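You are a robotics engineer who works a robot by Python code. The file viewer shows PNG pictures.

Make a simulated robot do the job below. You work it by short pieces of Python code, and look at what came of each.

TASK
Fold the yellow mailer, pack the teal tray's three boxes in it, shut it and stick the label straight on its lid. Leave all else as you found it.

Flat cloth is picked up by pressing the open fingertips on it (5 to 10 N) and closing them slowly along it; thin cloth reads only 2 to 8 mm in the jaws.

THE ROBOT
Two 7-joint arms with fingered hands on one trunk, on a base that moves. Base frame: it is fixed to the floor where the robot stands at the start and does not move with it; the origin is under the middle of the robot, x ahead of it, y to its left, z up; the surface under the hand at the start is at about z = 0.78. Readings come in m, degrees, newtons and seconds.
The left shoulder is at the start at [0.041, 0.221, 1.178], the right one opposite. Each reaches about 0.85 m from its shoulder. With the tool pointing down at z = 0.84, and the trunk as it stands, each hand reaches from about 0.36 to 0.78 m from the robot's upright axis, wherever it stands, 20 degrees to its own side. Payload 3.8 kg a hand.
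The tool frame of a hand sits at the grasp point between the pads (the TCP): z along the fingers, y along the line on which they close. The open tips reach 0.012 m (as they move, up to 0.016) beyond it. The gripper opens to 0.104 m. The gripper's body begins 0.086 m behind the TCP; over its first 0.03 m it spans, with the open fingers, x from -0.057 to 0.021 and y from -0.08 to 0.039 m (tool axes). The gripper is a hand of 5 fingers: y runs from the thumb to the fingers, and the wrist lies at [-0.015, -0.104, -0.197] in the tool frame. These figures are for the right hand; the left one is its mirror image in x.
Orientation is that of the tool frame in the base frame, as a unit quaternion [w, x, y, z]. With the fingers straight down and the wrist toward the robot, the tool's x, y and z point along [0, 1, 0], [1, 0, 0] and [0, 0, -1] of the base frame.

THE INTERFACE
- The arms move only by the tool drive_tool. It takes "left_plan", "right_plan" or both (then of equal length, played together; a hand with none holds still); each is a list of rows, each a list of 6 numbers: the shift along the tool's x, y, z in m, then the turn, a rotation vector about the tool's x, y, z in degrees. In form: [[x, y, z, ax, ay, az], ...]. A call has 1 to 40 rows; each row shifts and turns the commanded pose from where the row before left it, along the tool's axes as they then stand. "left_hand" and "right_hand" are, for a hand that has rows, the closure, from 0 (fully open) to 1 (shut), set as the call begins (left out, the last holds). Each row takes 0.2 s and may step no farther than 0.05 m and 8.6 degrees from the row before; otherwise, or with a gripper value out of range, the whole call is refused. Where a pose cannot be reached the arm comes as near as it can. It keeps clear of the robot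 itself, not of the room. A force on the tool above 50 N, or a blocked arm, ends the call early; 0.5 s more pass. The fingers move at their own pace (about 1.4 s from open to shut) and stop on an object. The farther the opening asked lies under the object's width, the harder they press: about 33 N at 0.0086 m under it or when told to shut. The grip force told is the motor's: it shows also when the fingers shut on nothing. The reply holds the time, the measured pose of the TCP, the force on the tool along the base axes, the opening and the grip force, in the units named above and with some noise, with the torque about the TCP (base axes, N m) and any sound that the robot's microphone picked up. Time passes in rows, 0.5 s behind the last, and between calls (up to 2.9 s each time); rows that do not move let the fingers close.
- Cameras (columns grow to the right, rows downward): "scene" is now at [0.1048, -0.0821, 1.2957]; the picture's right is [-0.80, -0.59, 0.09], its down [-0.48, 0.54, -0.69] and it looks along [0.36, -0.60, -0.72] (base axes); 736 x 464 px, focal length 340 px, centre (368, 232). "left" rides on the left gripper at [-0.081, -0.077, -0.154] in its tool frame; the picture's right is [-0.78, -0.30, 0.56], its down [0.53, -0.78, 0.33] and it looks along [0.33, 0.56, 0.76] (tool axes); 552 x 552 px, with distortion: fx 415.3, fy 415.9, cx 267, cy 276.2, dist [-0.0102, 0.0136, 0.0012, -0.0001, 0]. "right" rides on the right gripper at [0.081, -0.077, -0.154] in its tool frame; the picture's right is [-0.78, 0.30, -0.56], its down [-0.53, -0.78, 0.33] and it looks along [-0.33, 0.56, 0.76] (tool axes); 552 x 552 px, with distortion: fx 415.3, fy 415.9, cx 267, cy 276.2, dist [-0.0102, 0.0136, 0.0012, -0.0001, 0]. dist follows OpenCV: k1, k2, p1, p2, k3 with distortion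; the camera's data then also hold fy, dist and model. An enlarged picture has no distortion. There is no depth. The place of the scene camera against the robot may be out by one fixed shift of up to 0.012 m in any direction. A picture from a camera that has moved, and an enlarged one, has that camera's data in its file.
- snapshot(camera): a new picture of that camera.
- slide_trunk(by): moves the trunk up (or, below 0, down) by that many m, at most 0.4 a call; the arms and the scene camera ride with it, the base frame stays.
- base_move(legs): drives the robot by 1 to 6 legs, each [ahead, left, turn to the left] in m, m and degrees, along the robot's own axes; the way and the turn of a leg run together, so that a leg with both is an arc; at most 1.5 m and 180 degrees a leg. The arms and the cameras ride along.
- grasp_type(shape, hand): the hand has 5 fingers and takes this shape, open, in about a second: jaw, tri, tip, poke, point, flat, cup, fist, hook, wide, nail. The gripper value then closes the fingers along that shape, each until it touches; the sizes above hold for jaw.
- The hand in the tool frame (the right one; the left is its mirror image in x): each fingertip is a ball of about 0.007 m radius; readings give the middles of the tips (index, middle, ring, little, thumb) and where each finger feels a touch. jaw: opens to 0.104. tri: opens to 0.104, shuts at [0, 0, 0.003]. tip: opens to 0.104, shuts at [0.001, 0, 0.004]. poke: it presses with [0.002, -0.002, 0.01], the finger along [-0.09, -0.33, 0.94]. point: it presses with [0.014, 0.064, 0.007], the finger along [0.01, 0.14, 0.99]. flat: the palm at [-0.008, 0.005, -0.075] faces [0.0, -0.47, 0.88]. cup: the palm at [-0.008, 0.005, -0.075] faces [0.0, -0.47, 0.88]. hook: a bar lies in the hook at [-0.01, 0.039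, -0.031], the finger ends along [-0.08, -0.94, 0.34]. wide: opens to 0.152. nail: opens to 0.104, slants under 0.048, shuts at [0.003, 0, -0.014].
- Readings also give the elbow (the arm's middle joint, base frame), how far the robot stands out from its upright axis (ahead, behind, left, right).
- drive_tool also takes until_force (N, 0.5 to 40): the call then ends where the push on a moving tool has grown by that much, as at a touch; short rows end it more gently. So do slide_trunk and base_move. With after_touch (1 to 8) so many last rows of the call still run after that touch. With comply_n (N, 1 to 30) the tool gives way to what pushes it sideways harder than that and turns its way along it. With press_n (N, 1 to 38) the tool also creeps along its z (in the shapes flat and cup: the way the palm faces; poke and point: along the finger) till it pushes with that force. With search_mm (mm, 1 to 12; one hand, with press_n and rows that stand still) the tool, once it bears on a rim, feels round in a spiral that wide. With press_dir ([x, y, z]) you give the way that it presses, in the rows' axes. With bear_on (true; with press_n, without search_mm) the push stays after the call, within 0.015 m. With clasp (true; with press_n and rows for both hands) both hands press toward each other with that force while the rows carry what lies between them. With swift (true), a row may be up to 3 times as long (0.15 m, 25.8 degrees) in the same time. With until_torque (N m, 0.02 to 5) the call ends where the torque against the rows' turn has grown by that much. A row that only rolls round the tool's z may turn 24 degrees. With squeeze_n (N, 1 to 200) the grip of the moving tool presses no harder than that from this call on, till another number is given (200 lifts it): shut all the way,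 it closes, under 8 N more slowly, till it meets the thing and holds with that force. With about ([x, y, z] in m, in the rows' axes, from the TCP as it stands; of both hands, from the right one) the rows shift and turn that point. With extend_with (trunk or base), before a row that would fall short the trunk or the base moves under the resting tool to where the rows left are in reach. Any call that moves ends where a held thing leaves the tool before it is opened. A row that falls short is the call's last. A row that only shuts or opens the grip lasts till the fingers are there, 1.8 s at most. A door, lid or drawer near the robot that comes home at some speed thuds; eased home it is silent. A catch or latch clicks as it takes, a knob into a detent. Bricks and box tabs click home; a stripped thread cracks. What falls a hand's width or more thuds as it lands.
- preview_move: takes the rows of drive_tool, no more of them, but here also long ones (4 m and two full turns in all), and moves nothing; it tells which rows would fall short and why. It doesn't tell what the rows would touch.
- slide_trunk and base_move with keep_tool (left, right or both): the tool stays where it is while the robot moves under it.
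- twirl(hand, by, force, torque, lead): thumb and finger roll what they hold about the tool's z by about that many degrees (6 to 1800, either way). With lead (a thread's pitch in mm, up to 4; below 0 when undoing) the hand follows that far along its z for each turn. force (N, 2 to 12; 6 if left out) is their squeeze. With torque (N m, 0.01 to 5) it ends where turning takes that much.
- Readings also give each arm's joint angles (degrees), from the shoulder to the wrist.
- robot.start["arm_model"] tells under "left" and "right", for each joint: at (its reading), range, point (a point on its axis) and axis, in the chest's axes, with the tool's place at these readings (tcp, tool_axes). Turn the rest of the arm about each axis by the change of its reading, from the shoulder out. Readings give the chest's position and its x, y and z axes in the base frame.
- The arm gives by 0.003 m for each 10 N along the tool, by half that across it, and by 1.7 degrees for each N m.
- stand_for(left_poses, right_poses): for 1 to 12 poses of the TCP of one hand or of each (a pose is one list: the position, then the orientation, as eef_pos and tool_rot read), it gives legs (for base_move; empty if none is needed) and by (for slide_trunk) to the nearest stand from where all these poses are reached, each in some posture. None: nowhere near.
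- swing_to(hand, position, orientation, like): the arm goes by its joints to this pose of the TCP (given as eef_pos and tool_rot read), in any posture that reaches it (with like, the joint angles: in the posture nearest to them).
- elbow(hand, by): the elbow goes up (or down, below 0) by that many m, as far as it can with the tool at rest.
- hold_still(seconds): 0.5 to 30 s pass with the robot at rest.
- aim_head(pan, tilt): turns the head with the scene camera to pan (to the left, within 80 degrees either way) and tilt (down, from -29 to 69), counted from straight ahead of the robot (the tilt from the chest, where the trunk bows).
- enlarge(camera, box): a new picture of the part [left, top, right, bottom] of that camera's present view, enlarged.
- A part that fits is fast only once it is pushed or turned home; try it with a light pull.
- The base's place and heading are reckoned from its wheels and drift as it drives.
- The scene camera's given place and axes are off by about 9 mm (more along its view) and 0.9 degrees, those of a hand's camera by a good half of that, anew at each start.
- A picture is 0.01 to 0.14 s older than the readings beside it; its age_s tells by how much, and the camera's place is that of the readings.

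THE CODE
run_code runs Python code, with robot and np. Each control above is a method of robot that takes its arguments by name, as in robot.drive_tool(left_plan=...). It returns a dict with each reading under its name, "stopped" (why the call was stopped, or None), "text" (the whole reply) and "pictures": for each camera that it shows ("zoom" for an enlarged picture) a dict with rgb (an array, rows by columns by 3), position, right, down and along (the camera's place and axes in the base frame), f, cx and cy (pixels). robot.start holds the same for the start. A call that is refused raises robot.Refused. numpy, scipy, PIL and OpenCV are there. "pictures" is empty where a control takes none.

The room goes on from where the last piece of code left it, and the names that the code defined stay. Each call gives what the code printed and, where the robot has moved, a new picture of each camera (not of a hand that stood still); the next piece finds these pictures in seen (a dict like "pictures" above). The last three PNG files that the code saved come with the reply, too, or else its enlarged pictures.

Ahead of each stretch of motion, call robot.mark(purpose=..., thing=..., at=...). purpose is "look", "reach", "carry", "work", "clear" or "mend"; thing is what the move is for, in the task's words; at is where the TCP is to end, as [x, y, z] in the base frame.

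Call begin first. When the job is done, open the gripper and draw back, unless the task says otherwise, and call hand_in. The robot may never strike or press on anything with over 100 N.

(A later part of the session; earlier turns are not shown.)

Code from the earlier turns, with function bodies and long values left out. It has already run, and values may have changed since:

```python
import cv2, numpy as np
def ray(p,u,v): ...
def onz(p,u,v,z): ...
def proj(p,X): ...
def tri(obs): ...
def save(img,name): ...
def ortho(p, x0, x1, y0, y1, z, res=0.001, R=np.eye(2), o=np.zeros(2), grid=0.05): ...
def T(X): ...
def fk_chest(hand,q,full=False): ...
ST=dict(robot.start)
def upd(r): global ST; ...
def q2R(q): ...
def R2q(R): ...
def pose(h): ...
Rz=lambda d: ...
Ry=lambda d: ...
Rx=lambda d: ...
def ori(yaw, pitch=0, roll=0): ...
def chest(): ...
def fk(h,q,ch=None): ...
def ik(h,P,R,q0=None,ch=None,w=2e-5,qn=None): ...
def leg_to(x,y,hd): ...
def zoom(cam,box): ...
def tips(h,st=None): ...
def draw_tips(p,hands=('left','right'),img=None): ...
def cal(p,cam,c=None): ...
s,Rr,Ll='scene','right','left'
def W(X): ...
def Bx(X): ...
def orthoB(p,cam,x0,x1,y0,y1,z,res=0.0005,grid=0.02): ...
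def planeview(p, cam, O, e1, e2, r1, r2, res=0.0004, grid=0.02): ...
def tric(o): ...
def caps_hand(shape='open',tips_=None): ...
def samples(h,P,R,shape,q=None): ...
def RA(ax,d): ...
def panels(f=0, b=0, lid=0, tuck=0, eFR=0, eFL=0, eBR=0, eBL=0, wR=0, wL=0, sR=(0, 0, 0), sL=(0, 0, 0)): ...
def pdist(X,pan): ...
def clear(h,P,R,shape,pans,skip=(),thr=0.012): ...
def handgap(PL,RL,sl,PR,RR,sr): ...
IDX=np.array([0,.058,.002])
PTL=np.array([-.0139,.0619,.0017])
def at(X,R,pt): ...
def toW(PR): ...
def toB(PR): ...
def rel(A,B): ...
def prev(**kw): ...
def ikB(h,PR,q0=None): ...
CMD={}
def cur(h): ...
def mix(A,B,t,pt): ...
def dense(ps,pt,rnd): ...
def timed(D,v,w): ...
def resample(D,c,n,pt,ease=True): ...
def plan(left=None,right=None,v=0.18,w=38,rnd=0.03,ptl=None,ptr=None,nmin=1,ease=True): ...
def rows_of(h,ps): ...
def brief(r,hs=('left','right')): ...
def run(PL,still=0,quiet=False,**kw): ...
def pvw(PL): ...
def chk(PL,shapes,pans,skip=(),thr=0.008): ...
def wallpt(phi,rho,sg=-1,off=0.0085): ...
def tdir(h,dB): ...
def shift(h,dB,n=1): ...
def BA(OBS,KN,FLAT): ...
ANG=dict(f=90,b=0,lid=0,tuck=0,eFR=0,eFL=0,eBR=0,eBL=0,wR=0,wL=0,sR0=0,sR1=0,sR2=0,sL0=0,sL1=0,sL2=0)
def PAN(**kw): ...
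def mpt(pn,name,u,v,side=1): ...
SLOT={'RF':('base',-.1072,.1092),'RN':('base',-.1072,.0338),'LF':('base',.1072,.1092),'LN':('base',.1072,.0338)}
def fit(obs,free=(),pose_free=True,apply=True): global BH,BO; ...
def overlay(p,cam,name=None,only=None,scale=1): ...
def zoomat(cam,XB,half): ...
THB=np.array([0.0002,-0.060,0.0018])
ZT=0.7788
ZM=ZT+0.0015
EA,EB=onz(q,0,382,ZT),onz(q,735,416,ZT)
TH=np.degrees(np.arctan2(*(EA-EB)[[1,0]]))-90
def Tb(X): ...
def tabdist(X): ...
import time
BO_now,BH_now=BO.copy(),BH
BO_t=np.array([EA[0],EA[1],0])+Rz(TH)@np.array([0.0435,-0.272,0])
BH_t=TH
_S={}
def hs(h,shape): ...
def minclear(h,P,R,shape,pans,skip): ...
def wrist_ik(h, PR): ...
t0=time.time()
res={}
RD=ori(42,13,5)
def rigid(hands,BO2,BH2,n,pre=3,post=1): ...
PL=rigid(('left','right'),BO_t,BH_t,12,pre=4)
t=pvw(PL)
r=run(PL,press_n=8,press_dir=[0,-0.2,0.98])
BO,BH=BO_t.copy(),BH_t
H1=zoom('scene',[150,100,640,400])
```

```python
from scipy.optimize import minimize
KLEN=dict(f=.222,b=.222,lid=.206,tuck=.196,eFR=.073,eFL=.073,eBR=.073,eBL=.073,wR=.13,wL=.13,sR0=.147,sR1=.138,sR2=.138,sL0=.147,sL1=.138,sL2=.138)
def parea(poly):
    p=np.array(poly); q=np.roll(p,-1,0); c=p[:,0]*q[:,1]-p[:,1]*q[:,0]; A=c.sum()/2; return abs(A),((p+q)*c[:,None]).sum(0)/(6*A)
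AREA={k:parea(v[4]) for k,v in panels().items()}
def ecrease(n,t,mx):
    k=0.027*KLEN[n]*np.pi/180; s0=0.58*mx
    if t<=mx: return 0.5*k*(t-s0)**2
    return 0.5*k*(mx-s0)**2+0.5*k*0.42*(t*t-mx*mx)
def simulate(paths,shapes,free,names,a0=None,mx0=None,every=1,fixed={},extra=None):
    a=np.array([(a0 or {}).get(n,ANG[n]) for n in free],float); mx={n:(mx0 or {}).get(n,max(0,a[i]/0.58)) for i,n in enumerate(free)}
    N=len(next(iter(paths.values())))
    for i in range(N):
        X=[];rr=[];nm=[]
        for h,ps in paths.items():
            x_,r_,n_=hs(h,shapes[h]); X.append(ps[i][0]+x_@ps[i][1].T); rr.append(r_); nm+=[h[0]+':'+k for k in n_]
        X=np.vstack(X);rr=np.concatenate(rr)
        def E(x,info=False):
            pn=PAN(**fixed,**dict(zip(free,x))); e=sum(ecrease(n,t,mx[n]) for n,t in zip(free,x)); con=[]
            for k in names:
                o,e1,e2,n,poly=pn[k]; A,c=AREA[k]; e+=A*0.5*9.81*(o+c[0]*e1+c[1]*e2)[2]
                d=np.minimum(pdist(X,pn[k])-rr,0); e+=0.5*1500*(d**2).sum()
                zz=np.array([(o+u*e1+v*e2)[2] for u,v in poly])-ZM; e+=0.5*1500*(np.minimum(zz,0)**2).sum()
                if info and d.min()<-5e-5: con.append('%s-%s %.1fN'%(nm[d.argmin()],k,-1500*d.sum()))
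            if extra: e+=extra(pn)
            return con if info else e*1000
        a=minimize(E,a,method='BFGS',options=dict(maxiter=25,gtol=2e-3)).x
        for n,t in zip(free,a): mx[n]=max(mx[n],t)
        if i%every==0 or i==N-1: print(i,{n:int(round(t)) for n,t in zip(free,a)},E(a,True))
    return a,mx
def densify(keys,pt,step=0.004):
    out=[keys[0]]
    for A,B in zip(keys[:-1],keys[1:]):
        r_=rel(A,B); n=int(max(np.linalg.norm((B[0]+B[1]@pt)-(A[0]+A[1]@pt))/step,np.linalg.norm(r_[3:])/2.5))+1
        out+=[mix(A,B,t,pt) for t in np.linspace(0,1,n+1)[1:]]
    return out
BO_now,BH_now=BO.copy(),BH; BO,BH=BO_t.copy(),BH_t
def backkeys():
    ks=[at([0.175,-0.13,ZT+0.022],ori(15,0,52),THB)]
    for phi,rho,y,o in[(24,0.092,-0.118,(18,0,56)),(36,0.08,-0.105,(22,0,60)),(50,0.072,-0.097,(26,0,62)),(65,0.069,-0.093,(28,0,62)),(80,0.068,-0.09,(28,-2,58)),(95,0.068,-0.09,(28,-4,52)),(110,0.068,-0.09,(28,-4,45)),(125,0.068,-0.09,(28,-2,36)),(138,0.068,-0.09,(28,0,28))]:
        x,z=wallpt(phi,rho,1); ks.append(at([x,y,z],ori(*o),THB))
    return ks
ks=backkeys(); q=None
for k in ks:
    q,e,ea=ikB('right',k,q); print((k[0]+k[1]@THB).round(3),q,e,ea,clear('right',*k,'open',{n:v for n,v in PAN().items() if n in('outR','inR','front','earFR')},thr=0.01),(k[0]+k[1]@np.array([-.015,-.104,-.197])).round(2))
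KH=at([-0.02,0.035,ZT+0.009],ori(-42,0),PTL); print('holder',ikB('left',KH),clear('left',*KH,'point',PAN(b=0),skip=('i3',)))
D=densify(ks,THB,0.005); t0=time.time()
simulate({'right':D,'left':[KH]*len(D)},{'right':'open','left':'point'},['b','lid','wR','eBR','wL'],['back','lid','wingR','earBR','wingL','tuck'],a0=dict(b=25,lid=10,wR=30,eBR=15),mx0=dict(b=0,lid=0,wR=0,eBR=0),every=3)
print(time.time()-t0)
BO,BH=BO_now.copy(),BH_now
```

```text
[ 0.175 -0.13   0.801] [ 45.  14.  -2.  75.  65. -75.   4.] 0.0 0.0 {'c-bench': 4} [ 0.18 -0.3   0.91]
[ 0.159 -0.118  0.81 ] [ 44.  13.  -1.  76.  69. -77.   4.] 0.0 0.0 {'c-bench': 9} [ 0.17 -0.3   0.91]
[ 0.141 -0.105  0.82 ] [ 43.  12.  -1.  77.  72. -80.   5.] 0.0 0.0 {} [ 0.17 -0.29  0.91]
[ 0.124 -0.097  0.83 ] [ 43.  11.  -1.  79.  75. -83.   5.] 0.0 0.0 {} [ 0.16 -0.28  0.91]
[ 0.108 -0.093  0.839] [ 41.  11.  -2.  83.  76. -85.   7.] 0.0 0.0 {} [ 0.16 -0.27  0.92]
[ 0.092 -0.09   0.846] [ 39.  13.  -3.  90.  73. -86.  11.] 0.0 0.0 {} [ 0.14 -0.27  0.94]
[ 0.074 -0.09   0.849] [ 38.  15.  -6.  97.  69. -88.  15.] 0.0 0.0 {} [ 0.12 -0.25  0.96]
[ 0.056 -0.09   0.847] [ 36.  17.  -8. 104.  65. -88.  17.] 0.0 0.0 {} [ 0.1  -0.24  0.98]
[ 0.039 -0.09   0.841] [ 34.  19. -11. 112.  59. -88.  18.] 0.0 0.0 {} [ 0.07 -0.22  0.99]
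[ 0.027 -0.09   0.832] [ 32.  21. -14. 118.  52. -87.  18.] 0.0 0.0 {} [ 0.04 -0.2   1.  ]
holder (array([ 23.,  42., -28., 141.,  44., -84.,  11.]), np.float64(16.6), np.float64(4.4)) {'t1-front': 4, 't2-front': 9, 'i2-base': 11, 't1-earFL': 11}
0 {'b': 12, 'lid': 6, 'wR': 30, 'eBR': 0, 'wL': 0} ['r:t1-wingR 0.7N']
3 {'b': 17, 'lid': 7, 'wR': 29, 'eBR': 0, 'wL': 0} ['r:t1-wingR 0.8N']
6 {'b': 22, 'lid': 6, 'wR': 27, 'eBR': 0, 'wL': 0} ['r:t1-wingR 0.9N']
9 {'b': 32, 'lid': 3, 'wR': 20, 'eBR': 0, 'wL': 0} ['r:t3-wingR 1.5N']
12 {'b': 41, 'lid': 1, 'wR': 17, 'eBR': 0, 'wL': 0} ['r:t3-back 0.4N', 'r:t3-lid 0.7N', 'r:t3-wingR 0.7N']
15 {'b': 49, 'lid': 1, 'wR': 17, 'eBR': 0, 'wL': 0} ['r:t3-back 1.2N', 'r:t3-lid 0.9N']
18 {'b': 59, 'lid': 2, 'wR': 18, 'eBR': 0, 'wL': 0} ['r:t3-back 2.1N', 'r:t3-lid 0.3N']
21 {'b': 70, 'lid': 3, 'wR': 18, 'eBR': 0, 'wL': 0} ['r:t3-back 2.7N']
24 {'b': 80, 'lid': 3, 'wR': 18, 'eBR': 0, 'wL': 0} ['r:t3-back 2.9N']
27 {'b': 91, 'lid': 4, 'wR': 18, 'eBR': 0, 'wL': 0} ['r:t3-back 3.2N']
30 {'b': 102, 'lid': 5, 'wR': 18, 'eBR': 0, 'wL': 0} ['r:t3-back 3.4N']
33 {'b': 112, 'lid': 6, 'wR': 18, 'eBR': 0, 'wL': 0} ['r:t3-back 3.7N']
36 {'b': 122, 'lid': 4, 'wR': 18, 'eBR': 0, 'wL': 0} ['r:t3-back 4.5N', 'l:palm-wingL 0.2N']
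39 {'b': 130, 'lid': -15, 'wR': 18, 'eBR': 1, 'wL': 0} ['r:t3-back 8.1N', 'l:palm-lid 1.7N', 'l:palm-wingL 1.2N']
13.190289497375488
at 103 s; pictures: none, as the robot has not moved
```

```python
def chest_at(dz,ahead=0,left=0,turn=0):
    x0,y0,h0=ST['robot x, y, heading']; t=-dz/0.104
    c=np.array([x0,y0,0])+Rz(h0)@np.array([ahead,left,0])+Rz(h0+turn)@np.array([0.0016+0.031*t,-0.004,1.1825+dz])
    return c,Rz(h0+turn)@Ry(6.23+7.1*t)
print(chest_at(-0.104),chest())
def ikc(h,PR,ch,q0=None):
    P,R=toW(PR); q,e,ea=ik(h,P,R,ST[h+'_joint angles'] if q0 is None else q0,ch); return q.round(0),round(e*1000,1)
BO_now,BH_now=BO.copy(),BH; BO,BH=BO_t.copy(),BH_t
entry=at([0.175,-0.205,ZT+0.024],ori(15,0,52),THB)
for dz in(-0.104,-0.06,-0.03,0):
    ch=chest_at(dz); print(dz,'R',ikc('right',ks[0],ch),ikc('right',entry,ch),ikc('right',ks[-1],ch)[0][3])
    for yaw,pit in[(-42,0),(-55,3)]: print('   L',yaw,ikc('left',at([-0.02,0.035,ZT+0.009],ori(yaw,pit),PTL),ch))
    print('   tow',ikc('left',at([-0.065,-0.04,ZT+0.009],ori(-95,8),PTL),ch),clear('left',*at([-0.065,-0.04,ZT+0.012],ori(-95,8),PTL),'point',PAN(),skip=('i3',)))
print(clear('right',*entry,'open',PAN(),thr=0.02))
BO,BH=BO_now.copy(),BH_now
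```

```text
(array([ 0.0024, -0.4054,  1.0785]), array([[ 0.9228,  0.3173,  0.2186],
       [-0.3088,  0.9483, -0.0732],
       [-0.2306,  0.    ,  0.9731]])) (array([ 0.0045, -0.4064,  1.0802]), array([[ 0.9229,  0.3159,  0.2202],
       [-0.3073,  0.9488, -0.0731],
       [-0.232 , -0.0002,  0.9727]]))
-0.104 R (array([ 46.,  14.,  -2.,  74.,  65., -75.,   4.]), np.float64(0.0)) (array([ 47.,  20.,   3.,  69.,  71., -80.,  -2.]), np.float64(0.0)) 118.0
   L -42 (array([ 23.,  42., -28., 141.,  44., -84.,  11.]), np.float64(15.9))
   L -55 (array([ 16.,  47., -21., 141.,  54., -74.,  -5.]), np.float64(2.3))
   tow (array([ 36.,  38., -37., 124.,  78., -78., -41.]), np.float64(0.0)) {'t3-front': 4, 'i2-front': 5, 't2-front': 7}
-0.06 R (array([ 44.,  12.,  -2.,  64.,  66., -71.,  -4.]), np.float64(0.0)) (array([ 47.,  18.,   2.,  58.,  71., -76., -10.]), np.float64(0.0)) 112.0
   L -42 (array([  6.,  37., -24., 141.,  32., -77.,   4.]), np.float64(0.0))
   L -55 (array([  9.,  44., -22., 136.,  49., -69., -11.]), np.float64(0.0))
   tow (array([ 31.,  37., -40., 118.,  76., -74., -47.]), np.float64(0.0)) {'t3-front': 4, 'i2-front': 5, 't2-front': 7}
-0.03 R (array([ 45.,  11.,  -1.,  55.,  67., -69., -11.]), np.float64(0.0)) (array([ 48.,  16.,   3.,  48.,  71., -74., -17.]), np.float64(0.0)) 108.0
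   L -42 (array([  2.,  36., -25., 136.,  30., -72.,   0.]), np.float64(0.0))
   L -55 (array([  6.,  43., -24., 131.,  47., -65., -14.]), np.float64(0.0))
   tow (array([ 28.,  36., -41., 113.,  75., -72., -52.]), np.float64(0.0)) {'t3-front': 4, 'i2-front': 5, 't2-front': 7}
0 R (array([ 47.,   9.,  -0.,  43.,  68., -66., -19.]), np.float64(0.0)) (array([ 52.,  15.,   3.,  33.,  70., -71., -27.]), np.float64(0.0)) 103.0
   L -42 (array([ -2.,  34., -26., 130.,  29., -68.,  -3.]), np.float64(0.0))
   L -55 (array([  4.,  41., -26., 125.,  46., -61., -18.]), np.float64(0.0))
   tow (array([ 26.,  34., -43., 107.,  75., -69., -57.]), np.float64(0.0)) {'t3-front': 4, 'i2-front': 5, 't2-front': 7}
{'c-bench': 6, 't3-bench': 16, 'i3-bench': 17}
at 103 s; pictures: none, as the robot has not moved
```

```python
CMD.clear()
def reB(k,o,hd): return toB((Rz(hd)@k[0]+o,Rz(hd)@k[1]))     # pose given in another box frame -> present box frame
RW=ori(-97,8)
kl=[at([-0.046,0.058,ZT+0.019],ori(-84,9),PTL),at([-0.055,-0.035,ZT+0.018],RW,PTL),at([-0.063,-0.035,ZT+0.0135],RW,PTL),reB(at([-0.0645,-0.035,ZT+0.0135],RW,PTL),BO_t,BH_t)]
entry=at([0.175,-0.207,ZT+0.028],ori(15,0,52),THB)
kr=[at([0.05,-0.152,ZT+0.04],ori(38,12,10),THB),reB(at([0.15,-0.205,ZT+0.045],ori(22,4,40),THB),BO_t,BH_t),reB(entry,BO_t,BH_t)]
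a=plan(left=kl[:3],ptl=PTL,v=0.09,rnd=0.008)['left']; CMD['left']=a[-1]
_c=cur; cur=lambda h: a[-1] if h=='left' else _c(h)
b=plan(left=kl[3:],ptl=PTL,v=0.035,rnd=0)['left']; cur=_c; CMD.clear()
L=a+b
Rr_=plan(right=kr,ptr=THB,v=0.12,nmin=len(L)-6,rnd=0.015)['right']; Rr_+=[Rr_[-1]]*(len(L)-len(Rr_))
PL={'left':L,'right':Rr_}
t=pvw(PL); print(t); print(chk({'left':a},{'left':'point','right':'open'},PAN()),chk({'right':Rr_},{'left':'point','right':'open'},PAN())); assert 'short' not in t
robot.mark(purpose='work',thing='tow the mailer to the bench edge',at=L[-1][0].tolist())
r=run(PL)
BO,BH=BO_t.copy(),BH_t
r=upd(robot.slide_trunk(by=0.07,keep_tool='both')); CMD.clear(); brief(r)
H1=zoom('scene',[130,130,620,430])
```

```text
19 rows: every row is in reach
near: {'l:i3-base': (2, 0), 'l:i3-front': (3, 8), 'l:i3-bench': (5, 0), 'l:i2-front': (7, 8), 'l:t3-front': (8, 8)} gap: (121, 'palm', 'palm', 7) near: {'r:t3-outR': (4, 0), 'r:t3-bench': (7, 0)} gap: (220, 'i3', 't3', 0)
t=108.5 stop=None
 l tcp[-0.0943  0.0309  0.7815] idx[-0.1189 -0.0276  0.7899] thb[-0.1168  0.0075  0.8117] F[-0.  -0.9 -0.5] w=0.0000 g=0.0 q=[38, 38, -38, 123, 80, -79, -42]
 r tcp[ 0.1708 -0.2013  0.8047] idx[ 0.225  -0.1874  0.8032] thb[ 0.1126 -0.2127  0.8044] F[ 0.1  0.3 -0.3] w=0.0949 g=0.1 q=[46, 20, 3, 70, 72, -80, -2]
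  >left joints allow a turn about the tool's z of: [170.0, -130.0]
  >right joints allow a turn about the tool's z of: [110.0, -40.0]
t=110.3 stop=None
 l tcp[-0.044   0.0225  0.7812] idx[-0.0654 -0.0372  0.7899] thb[-0.0651 -0.0019  0.8116] F[-0.2  0.3  0.2] w=0.0959 g=0.0 q=[31, 36, -43, 111, 78, -72, -54]
 r tcp[ 0.233  -0.1956  0.8025] idx[ 0.2864 -0.1788  0.8009] thb[ 0.176  -0.2094  0.8024] F[-0.5  0.3  0.6] w=0.0949 g=0.1 q=[48, 17, 2, 47, 72, -74, -18]
  >left_touch: [[-0.0143, 0.062, 0.0051], -, -, -, -]
at 110 s; pictures: scene, right, left, 166_zoom.png
```

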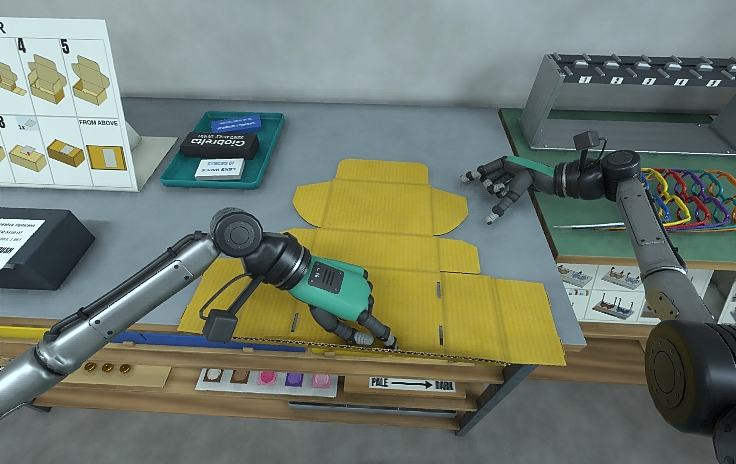

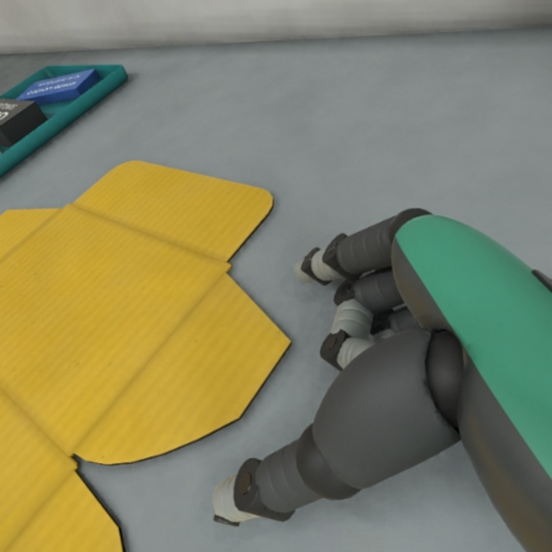

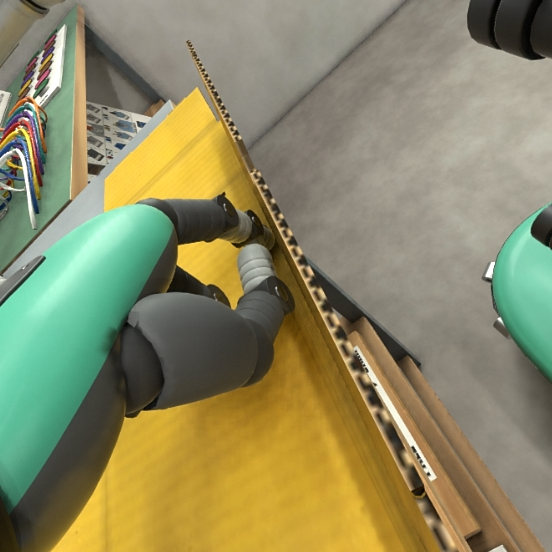

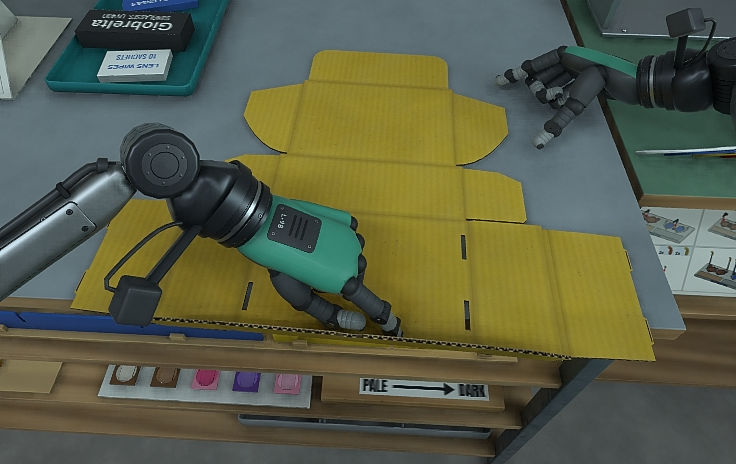

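```python
fit([(H1,s,463.5,247,SLOT['RF']),(H1,s,247,296,SLOT['LN']),(H1,s,467,315,SLOT['RN']),(H1,s,655,360,('inR',-.065,.0745)),(H1,s,621,237,('inR',.065,.0745)),(H1,s,71,307,('inL',-.065,.0745)),(H1,s,244,118,('wingL',.063,.068)),(H1,s,508,134,('wingR',.063,.068)),(H1,s,305,81,('lid',.103,.139)),(H1,s,452,89,('lid',-.103,.139)),
 (H1,s,570,357,('earFR',.061,.068,0)),(seen['right'],Rr,291,343,('wingR',.11,.068)),(seen['right'],Rr,241,416,('wingR',.063,.068))],free=('f',))
print(Tb(BO),BH-TH); brief(r)
for y in(0.27,0.11,-0.11,-0.27): print(y,'overhang of x=-0.0715:',-Tb(W([-0.0715,y,0]))[0])
```

```text
moved [-0.1 -1. ] turn -2.44 {'f': 73.1} res mm [0.9 0.6 0.7 1.  2.2 0.6 3.6 1.4 0.7 1.5 1.4 2.5 0.8]
[ 0.0434 -0.273   0.    ] -2.4399880856418434
t=110.3 stop=None
 l tcp[-0.0449  0.0216  0.7812] idx[-0.0638 -0.039   0.7899] thb[-0.065  -0.0038  0.8116] F[-0.2  0.3  0.2] w=0.0959 g=0.0 q=[31, 36, -43, 111, 78, -72, -54]
 r tcp[ 0.2411 -0.1846  0.8025] idx[ 0.2937 -0.1655  0.8009] thb[ 0.1848 -0.2007  0.8024] F[-0.6  0.3  0.6] w=0.0949 g=0.1 q=[48, 17, 2, 47, 72, -74, -18]
  >left_touch: [[-0.0143, 0.062, 0.0051], -, -, -, -]
0.27 overhang of x=-0.0715: 0.01649101406067291
0.11 overhang of x=-0.0715: 0.02330268686581425
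-0.11 overhang of x=-0.0715: 0.03266873697288356
-0.27 overhang of x=-0.0715: 0.039480409778024896
at 110 s; pictures: none, as the robot has not moved
```

```python
robot.mark(purpose='work',thing='rock the mailer on the bench edge to raise its lid',at=(pose('left')[0]-[0,0,0.009]).tolist())
r=run({'left':shift('left',[0,0,-0.009],6)},still=2)
H1=zoom('scene',[130,100,620,400]); H4=robot.snapshot(camera='right')['pictures']['right']; save(H4['rgb'],'r.png'); save(H1['rgb'],'s.png')
```

```text
t=112.3 stop=None
 l tcp[-0.0454  0.0196  0.7756] idx[-0.064  -0.0424  0.7849] thb[-0.0654 -0.0054  0.8062] F[ 1.  -1.   4.5] w=0.0000 g=0.1 q=[30, 36, -44, 110, 78, -72, -55]
  >left_mean force: [0.33, -0.06, 4.98]
  >left_touch: [[-0.0137, 0.0636, 0.0032], -, -, -, -]
  >right_mean force: [-0.27, 0.61, 0.03]
  >left joints allow a turn about the tool's z of: [160.0, -150.0]
at 113 s; pictures: scene, left, r.png, s.png
```

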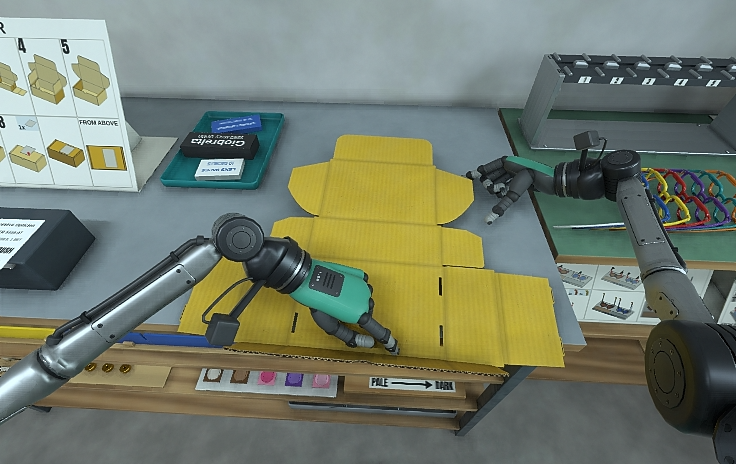

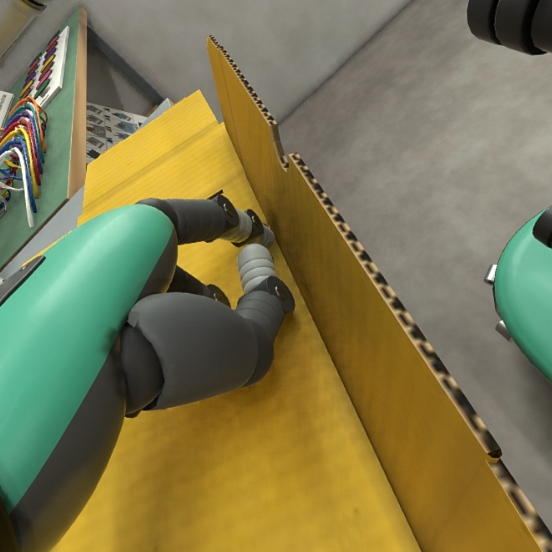

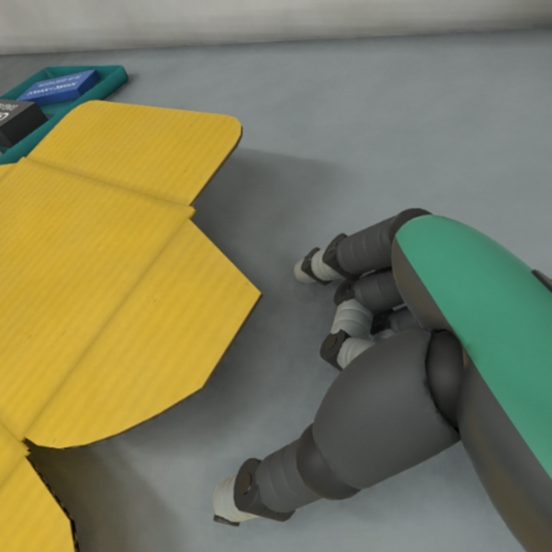

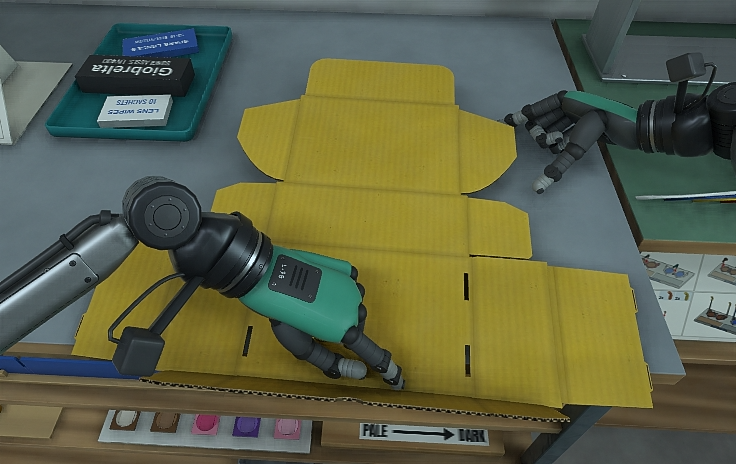

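```python
for n,o in {'wing2':[(H1,s,517,155),(H4,Rr,204,388)],'wing1':[(H1,s,515,126),(H4,Rr,262,294)],'lidR':[(H1,s,458,105),(H4,Rr,195,209)],'root':[(H1,s,462,193),(H4,Rr,24,438)]}.items():
    X,e=tric(o); print(n,Bx(X)-[0,0,ZT],np.round(e,4))
```

```text
wing2 [ 0.2082 -0.1727  0.0459] [0.0016 0.0016]
wing1 [ 0.2532 -0.1729  0.0535] [0.0012 0.0012]
lidR [ 0.2851 -0.1026  0.0563] [0.001 0.001]
root [ 0.149  -0.1053  0.0372] [0.0005 0.0005]
at 113 s; pictures: none, as the robot has not moved
```

```python
pn=PAN(b=26,lid=-17)
for y in(-0.15,-0.14,-0.13): print(y,clear('right',*at([0.186,y,ZT+0.022],ori(15,0,54),THB),'open',pn,thr=0.006))
PL=plan(right=[at([0.186,-0.136,ZT+0.0225],ori(15,0,54),THB)],ptr=THB,v=0.06)
t=pvw(PL); print(t); assert 'short' not in t
robot.mark(purpose='reach',thing="under the mailer's lid",at=PL['right'][-1][0].tolist())
r=run(PL)
KH=ori(-50,2)
PL=plan(left=[at([-0.063,-0.04,ZT+0.016],ori(-95,8),PTL),at([-0.04,-0.01,ZT+0.034],ori(-78,6),PTL),at([-0.012,0.025,ZT+0.036],ori(-54,2),PTL),at([-0.012,0.03,ZT+0.011],KH,PTL)],ptl=PTL,v=0.05,rnd=0.01)
t=pvw(PL); print(t); print(chk(PL,{'left':'point','right':'open'},PAN())); assert 'short' not in t
H1=zoom('scene',[130,100,620,400])
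```

```text
-0.15 {'t2-wingR': -6, 't1-wingR': -4, 't3-wingR': 1, 'c-bench': 2}
-0.14 {'t1-wingR': -13, 't2-wingR': -11, 't3-wingR': 1, 'c-bench': 2, 'c-wingR': 4}
-0.13 {'t1-wingR': -14, 't2-wingR': -11, 't3-wingR': 1, 'c-bench': 2, 'c-wingR': 4}
8 rows: every row is in reach
t=116.5 stop=None
 r tcp[ 0.2442 -0.1233  0.8016] idx[ 0.2975 -0.1063  0.8001] thb[ 0.1868 -0.1376  0.8008] F[ 0.1 -0.1 -0.5] w=0.0949 g=0.1 q=[45, 12, 0, 53, 68, -68, -11]
  >left_touch: [[-0.0127, 0.061, 0.0043], -, -, -, -]
  >right_touch: [-, -, -, -, [0.01, -0.0428, -0.0428]]
  >right joints allow a turn about the tool's z of: [90.0, -20.0]
13 rows: every row is in reach
near: {'l:i3-base': (-6, 0), 'l:i3-front': (0, 0), 'l:t3-front': (3, 0), 'l:i2-front': (4, 0), 'l:i3-bench': (4, 12), 'l:i2-base': (5, 0), 'l:t2-front': (6, 0)} gap: (217, 'c', 't3', 0)
at 117 s; pictures: scene, right, 175_zoom.png
```

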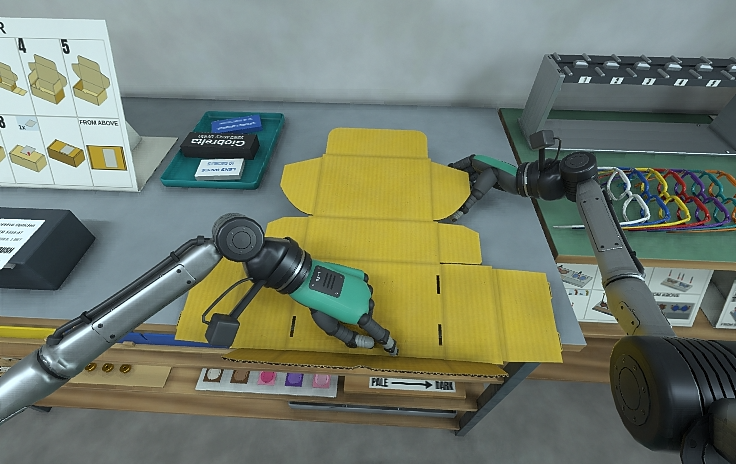

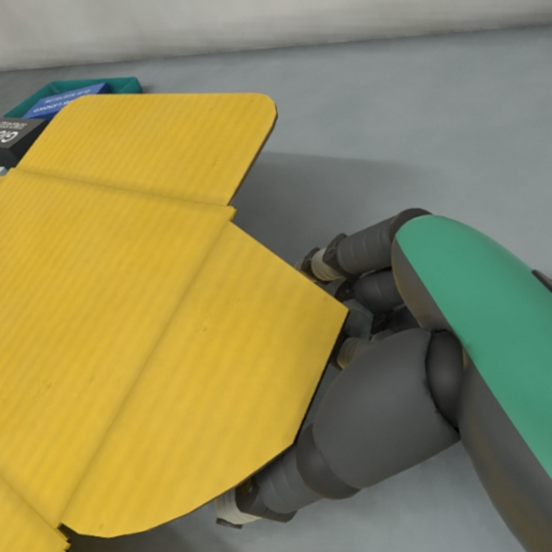

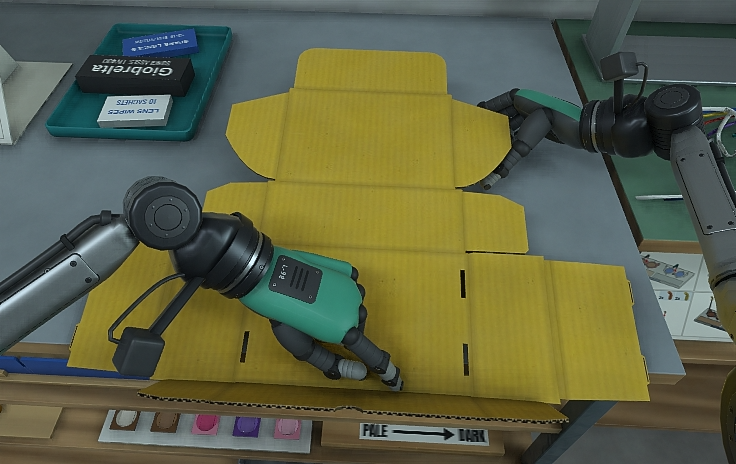

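```python
robot.mark(purpose='work',thing='hold the mailer base down',at=PL['left'][-1][0].tolist())
r=run(PL)
r=run({'left':[cur('left')]*5},press_n=26,press_dir=tdir('left',[0,0,-1]),bear_on=True)
H1=zoom('scene',[130,100,620,400])
```

```text
t=120.1 stop=None
 l tcp[-0.0422  0.0867  0.7895] idx[-0.0133  0.0298  0.7912] thb[-0.0371  0.0523  0.817 ] F[0.8 0.2 3. ] w=0.0000 g=0.0 q=[14, 48, -34, 130, 46, -62, -4]
  >left_touch: [[-0.0139, 0.0627, 0.0055], -, -, -, -]
  >right_touch: [-, [-0.0032, 0.0017, -0.0343], -, -, -]
  >left joints allow a turn about the tool's z of: [200.0, -120.0]
t=121.7 stop=None
 l tcp[-0.0408  0.0852  0.7802] idx[-0.0095  0.0271  0.7869] thb[-0.0366  0.0521  0.8094] F[-4.9  7.3 22.2] w=0.0000 g=0.0 q=[12, 49, -33, 129, 47, -56, -6]
  >left_mean force: [-1.07, 5.29, 14.56]
  >left_still pressing with: 26
  >left_touch: [[-0.017, 0.0676, 0.003], -, -, -, -]
  >right_mean force: [-0.15, -0.63, -1.39]
  >right_touch: [-, [-0.0029, 0.0034, -0.0337], -, -, [0.0036, -0.055, 0.0031]]
  >left joints allow a turn about the tool's z of: [200.0, -120.0]
at 122 s; pictures: scene, right, left, 179_zoom.png
```

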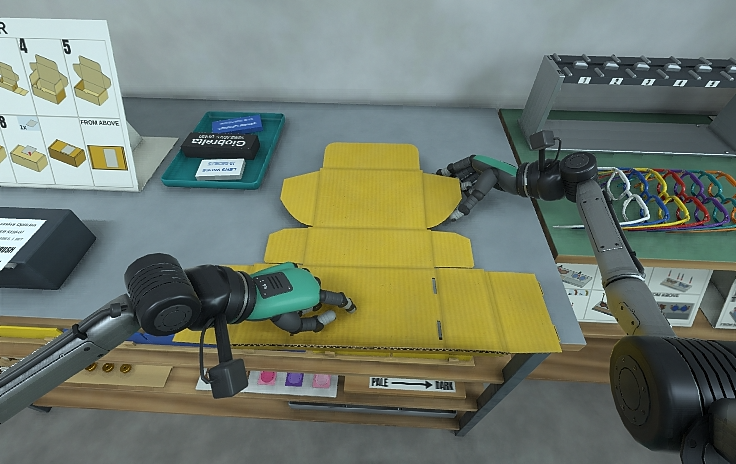

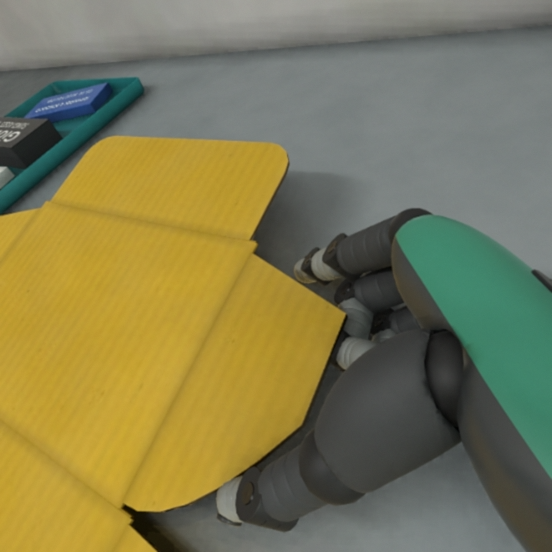

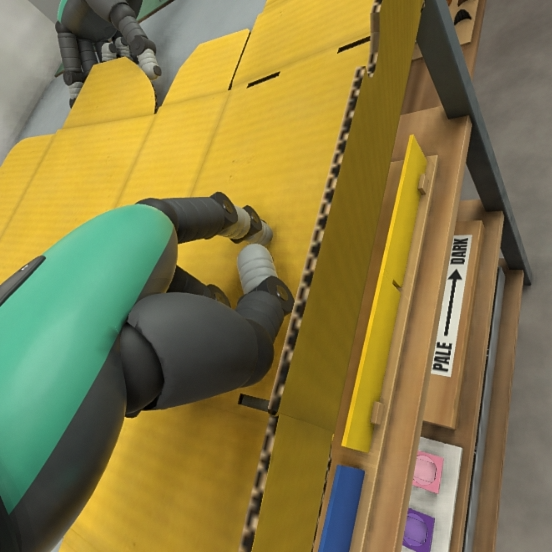

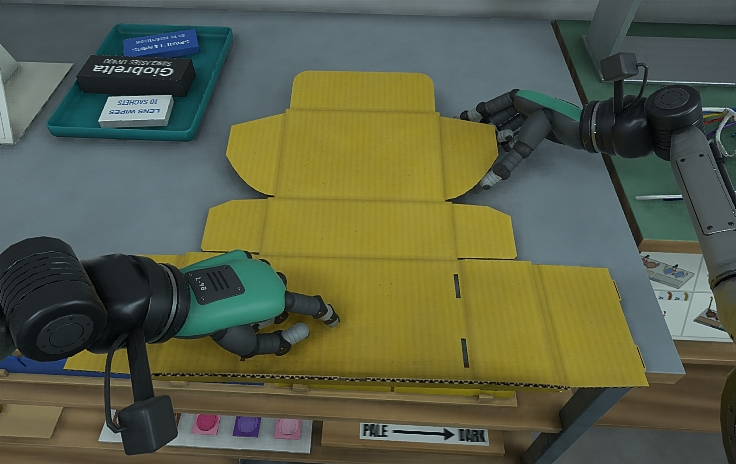

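```python
H4=seen['right']
fit([(H1,s,457,286,SLOT['RF']),(H1,s,464.5,353,SLOT['RN']),(H1,s,648,385,('inR',-.065,.0745)),(H1,s,607,268,('inR',.065,.0745)),(H1,s,65,369,('inL',-.065,.0745)),(H1,s,226,154,('wingL',.063,.068)),(H1,s,499,154,('wingR',.063,.068)),(H1,s,286,108,('lid',.103,.139)),(H1,s,440,112,('lid',-.103,.139)),
 (H1,s,209,208,('earBL',.061,.068)),(H1,s,511,215,('earBR',.061,.068)),(H4,Rr,347,314,('wingR',.11,.068)),(H4,Rr,303,424,('wingR',.063,.068)),(H4,Rr,257,241,('lid',-.103,.139)),(H4,Rr,48,202,('lid',.103,.139))],free=('b','lid','wR'))
print(Tb(BO),BH-TH); brief(r); CMD.clear()
ks=backkeys()[1:]
ks=[at([0.177,-0.128,ZT+0.030],ori(16,0,55),THB)]+ks
D=densify([toB(pose('right'))]+ks,THB,0.005); KL=toB(pose('left'))
a,mx=simulate({'right':D,'left':[KL]*len(D)},{'right':'open','left':'point'},['b','lid','wR','eBR','wL','eBL'],['back','lid','wingR','earBR','wingL','tuck','earBL'],mx0=dict(b=0,lid=0,wR=0,eBR=0),every=4)
```

```text
moved [0.4 4.1] turn 3.62 {'b': 7.8, 'lid': 3.0, 'wR': 10.0} res mm [0.2 0.3 0.5 1.  0.8 0.5 1.  1.1 0.3 0.3 0.7 1.6 1.3 0.6 1.2]
[ 0.044  -0.2688  0.    ] 1.180477801986548
t=121.7 stop=None
 l tcp[-0.036   0.0835  0.7802] idx[-0.0084  0.0236  0.7869] thb[-0.0339  0.0502  0.8094] F[-4.4  7.6 22.2] w=0.0000 g=0.0 q=[12, 49, -33, 129, 47, -56, -6]
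 r tcp[ 0.2338 -0.1421  0.8032] idx[ 0.2881 -0.1285  0.8017] thb[ 0.1759 -0.1535  0.8014] F[ 0.7 -0.5 -1.2] w=0.0929 g=0.0 q=[45, 12, 0, 53, 69, -68, -11]
  >left_mean force: [-1.07, 5.29, 14.56]
  >left_still pressing with: 26
  >left_touch: [[-0.017, 0.0676, 0.003], -, -, -, -]
  >right_mean force: [-0.15, -0.63, -1.39]
  >right_touch: [-, [-0.0029, 0.0034, -0.0337], -, -, [0.0036, -0.055, 0.0031]]
  >left joints allow a turn about the tool's z of: [200.0, -120.0]
0 {'b': 3, 'lid': 0, 'wR': 26, 'eBR': 0, 'wL': 0, 'eBL': 0} ['r:t3-wingR 1.0N']
4 {'b': 6, 'lid': -2, 'wR': 40, 'eBR': 0, 'wL': 0, 'eBL': 0} ['r:t2-wingR 1.2N']
8 {'b': 9, 'lid': -6, 'wR': 52, 'eBR': 0, 'wL': 0, 'eBL': 0} ['r:i3-lid 0.6N', 'r:t3-wingR 2.7N']
12 {'b': 0, 'lid': 8, 'wR': 73, 'eBR': 1, 'wL': 0, 'eBL': 1} ['r:i1-wingR 39.4N']
16 {'b': 0, 'lid': 0, 'wR': 104, 'eBR': 0, 'wL': 0, 'eBL': 0} ['r:i2-wingR 18.0N']
20 {'b': 0, 'lid': 0, 'wR': 112, 'eBR': 0, 'wL': 1, 'eBL': 0} ['r:i2-wingR 18.1N']
24 {'b': 0, 'lid': 0, 'wR': 118, 'eBR': 0, 'wL': 0, 'eBL': 0} ['r:c-wingR 2.7N']
28 {'b': 0, 'lid': 0, 'wR': 112, 'eBR': 0, 'wL': 0, 'eBL': 0} ['r:c-wingR 2.7N']
32 {'b': 0, 'lid': 0, 'wR': 94, 'eBR': 0, 'wL': 0, 'eBL': 0} ['r:c-wingR 2.1N']
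36 {'b': 0, 'lid': 0, 'wR': 68, 'eBR': 0, 'wL': 0, 'eBL': 0} []
40 {'b': 0, 'lid': 0, 'wR': 68, 'eBR': 0, 'wL': 0, 'eBL': 0} []
44 {'b': 0, 'lid': 0, 'wR': 68, 'eBR': 0, 'wL': 0, 'eBL': 0} []
45 {'b': 0, 'lid': 0, 'wR': 68, 'eBR': 0, 'wL': 0, 'eBL': 0} []
at 122 s; pictures: none, as the robot has not moved
```

```python
def ecrease(n,t,mx):
    k=0.027*KLEN[n]*np.pi/180; S=lambda m:0.63*max(0,m-9)
    if t<=max(mx,9): return 0.5*k*(t-S(mx))**2
    m=max(mx,9); return 0.5*k*(m-S(m))**2+k*(0.37*0.5*(t*t-m*m)+0.63*9*(t-m))
def backkeys2():
    ks=[at([0.180,-0.146,ZT+0.036],ori(16,0,58),THB),at([0.177,-0.139,ZT+0.052],ori(18,0,64),THB),at([0.165,-0.130,ZT+0.066],ori(20,0,68),THB),at([0.146,-0.116,ZT+0.067],ori(23,0,68),THB)]
    for phi,rho,y,o in[(54,0.074,-0.102,(26,0,66)),(66,0.069,-0.093,(28,0,63)),(80,0.067,-0.088,(28,-2,58)),(95,0.067,-0.085,(28,-4,52)),(110,0.067,-0.085,(28,-4,45)),(125,0.067,-0.085,(28,-2,36)),(138,0.067,-0.085,(28,0,28))]:
        x,z=wallpt(phi,rho,1); ks.append(at([x,y,z],ori(*o),THB))
    return ks
ks=backkeys2()
D=densify([toB(pose('right'))]+ks,THB,0.004)
a,mx=simulate({'right':D,'left':[KL]*len(D)},{'right':'open','left':'point'},['b','lid','wR','eBR','wL','eBL'],['back','lid','wingR','earBR','wingL','tuck','earBL'],a0=dict(b=9,lid=3,wR=14),mx0=dict(b=0,lid=0,wR=0,eBR=0),every=3)
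print(prev(right=ks))
```

```text
0 {'b': 3, 'lid': 0, 'wR': 25, 'eBR': 0, 'wL': 0, 'eBL': 0} ['r:t3-wingR 1.4N']
3 {'b': 1, 'lid': 0, 'wR': 40, 'eBR': 0, 'wL': 0, 'eBL': 0} ['r:t3-wingR 1.8N']
6 {'b': 0, 'lid': 2, 'wR': 47, 'eBR': 0, 'wL': 0, 'eBL': 0} ['r:t3-wingR 2.4N']
9 {'b': 0, 'lid': 7, 'wR': 50, 'eBR': 0, 'wL': 0, 'eBL': 0} ['r:t3-wingR 3.3N']
12 {'b': 3, 'lid': 11, 'wR': 45, 'eBR': 0, 'wL': 0, 'eBL': 0} ['r:c-wingR 6.4N']
15 {'b': 5, 'lid': 12, 'wR': 52, 'eBR': 0, 'wL': 0, 'eBL': 0} ['r:c-wingR 5.7N']
18 {'b': 7, 'lid': 13, 'wR': 62, 'eBR': 0, 'wL': 0, 'eBL': 0} ['r:c-wingR 9.8N']
21 {'b': 0, 'lid': 13, 'wR': 90, 'eBR': 0, 'wL': 0, 'eBL': 0} ['r:c-wingR 8.5N']
24 {'b': 0, 'lid': 0, 'wR': 97, 'eBR': 0, 'wL': 0, 'eBL': 0} ['r:c-wingR 4.2N']
27 {'b': 0, 'lid': 0, 'wR': 104, 'eBR': 0, 'wL': 0, 'eBL': 0} ['r:c-wingR 8.3N']
30 {'b': 0, 'lid': 0, 'wR': 111, 'eBR': 0, 'wL': 0, 'eBL': 0} ['r:c-wingR 6.6N']
33 {'b': 0, 'lid': 0, 'wR': 117, 'eBR': 0, 'wL': 0, 'eBL': 0} ['r:c-wingR 2.7N']
36 {'b': 0, 'lid': 0, 'wR': 113, 'eBR': 0, 'wL': 0, 'eBL': 0} ['r:c-wingR 3.8N']
39 {'b': 0, 'lid': 0, 'wR': 114, 'eBR': 0, 'wL': 0, 'eBL': 0} ['r:c-wingR 2.9N']
42 {'b': 0, 'lid': 1, 'wR': 99, 'eBR': 0, 'wL': 0, 'eBL': 0} ['r:c-wingR 2.6N']
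45 {'b': 0, 'lid': 6, 'wR': 68, 'eBR': 0, 'wL': 0, 'eBL': 0} []
48 {'b': 0, 'lid': 6, 'wR': 68, 'eBR': 0, 'wL': 0, 'eBL': 0} []
51 {'b': 0, 'lid': 6, 'wR': 68, 'eBR': 0, 'wL': 0, 'eBL': 0} []
54 {'b': 0, 'lid': 6, 'wR': 68, 'eBR': 0, 'wL': 0, 'eBL': 0} []
57 {'b': 0, 'lid': 6, 'wR': 68, 'eBR': 0, 'wL': 0, 'eBL': 0} []
58 {'b': 0, 'lid': 6, 'wR': 68, 'eBR': 0, 'wL': 0, 'eBL': 0} []
every row is in reach
at 124 s; pictures: scene
```

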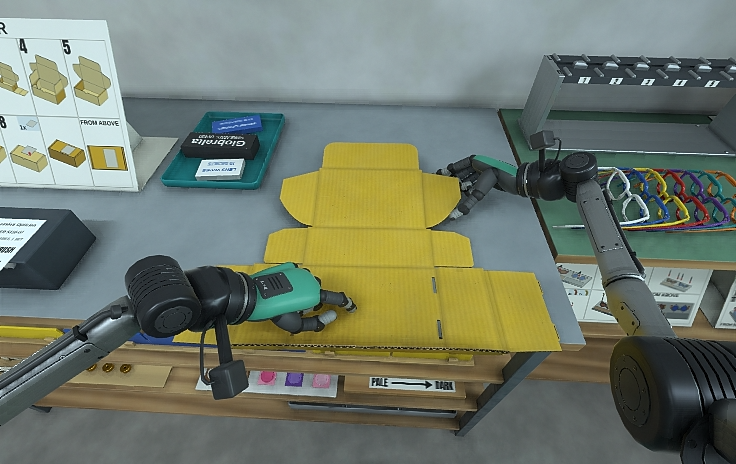

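```python
P,R=toB(pose('right'))
for n,t_ in(('mid',[-0.0029,0.0034,-0.0337]),('thumb',[0.0036,-0.055,0.0031])): print(n,P+R@np.array(t_)-[0,0,ZT])
pn=PAN()
for u,v in pn['wingR'][4]: print((u,v),mpt(pn,'wingR',u,v,-1)-[0,0,ZT])
X,rr,nm=samples('right',P,R,'open')
for n,t_ in(('midPIP',(-.012,.032,-.028)),('midDIP',(-.012,.003,-.029)),('ringDIP',(-.029,0,-.035)),('litDIP',(-.045,-.007,-.043)),('idx',IDX),('idxPIP',(.003,.0453,-.0346)),('thIP',(0,-.055,-.019)),('thMCP',(0,-.0425,-.046))): print(n,P+R@np.array(t_)-[0,0,ZT])
a=zoom('right',[190,280,430,540]); b=zoomat('scene',[0.21,-0.16,0.81],36); c=zoom('left',[40,0,200,150])
```

```text
mid [ 0.2427 -0.1697  0.0421]
thumb [ 0.1789 -0.1483  0.0252]
(0.003, 0) [ 0.1523 -0.1033  0.0113]
(0.133, 0) [ 0.28   -0.1033  0.0358]
(0.11, 0.068) [ 0.2552 -0.1702  0.043 ]
(0.063, 0.068) [ 0.209  -0.1702  0.0342]
(0.035, 0.052) [ 0.182  -0.1545  0.0262]
(0.016, 0.033) [ 0.164  -0.1358  0.0194]
(0.006, 0.015) [ 0.1547 -0.118   0.0144]
midPIP [ 0.2709 -0.1648  0.0315]
midDIP [ 0.2427 -0.1713  0.032 ]
ringDIP [ 0.2427 -0.1865  0.0218]
litDIP [ 0.239  -0.2035  0.0137]
idx [ 0.2903 -0.129   0.0234]
idxPIP [ 0.2832 -0.1587  0.0475]
thIP [ 0.1828 -0.1679  0.0355]
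thMCP [ 0.1993 -0.1868  0.0515]
at 126 s; pictures: 183_zoom.png, 185_zoom.png, 186_zoom.png
```

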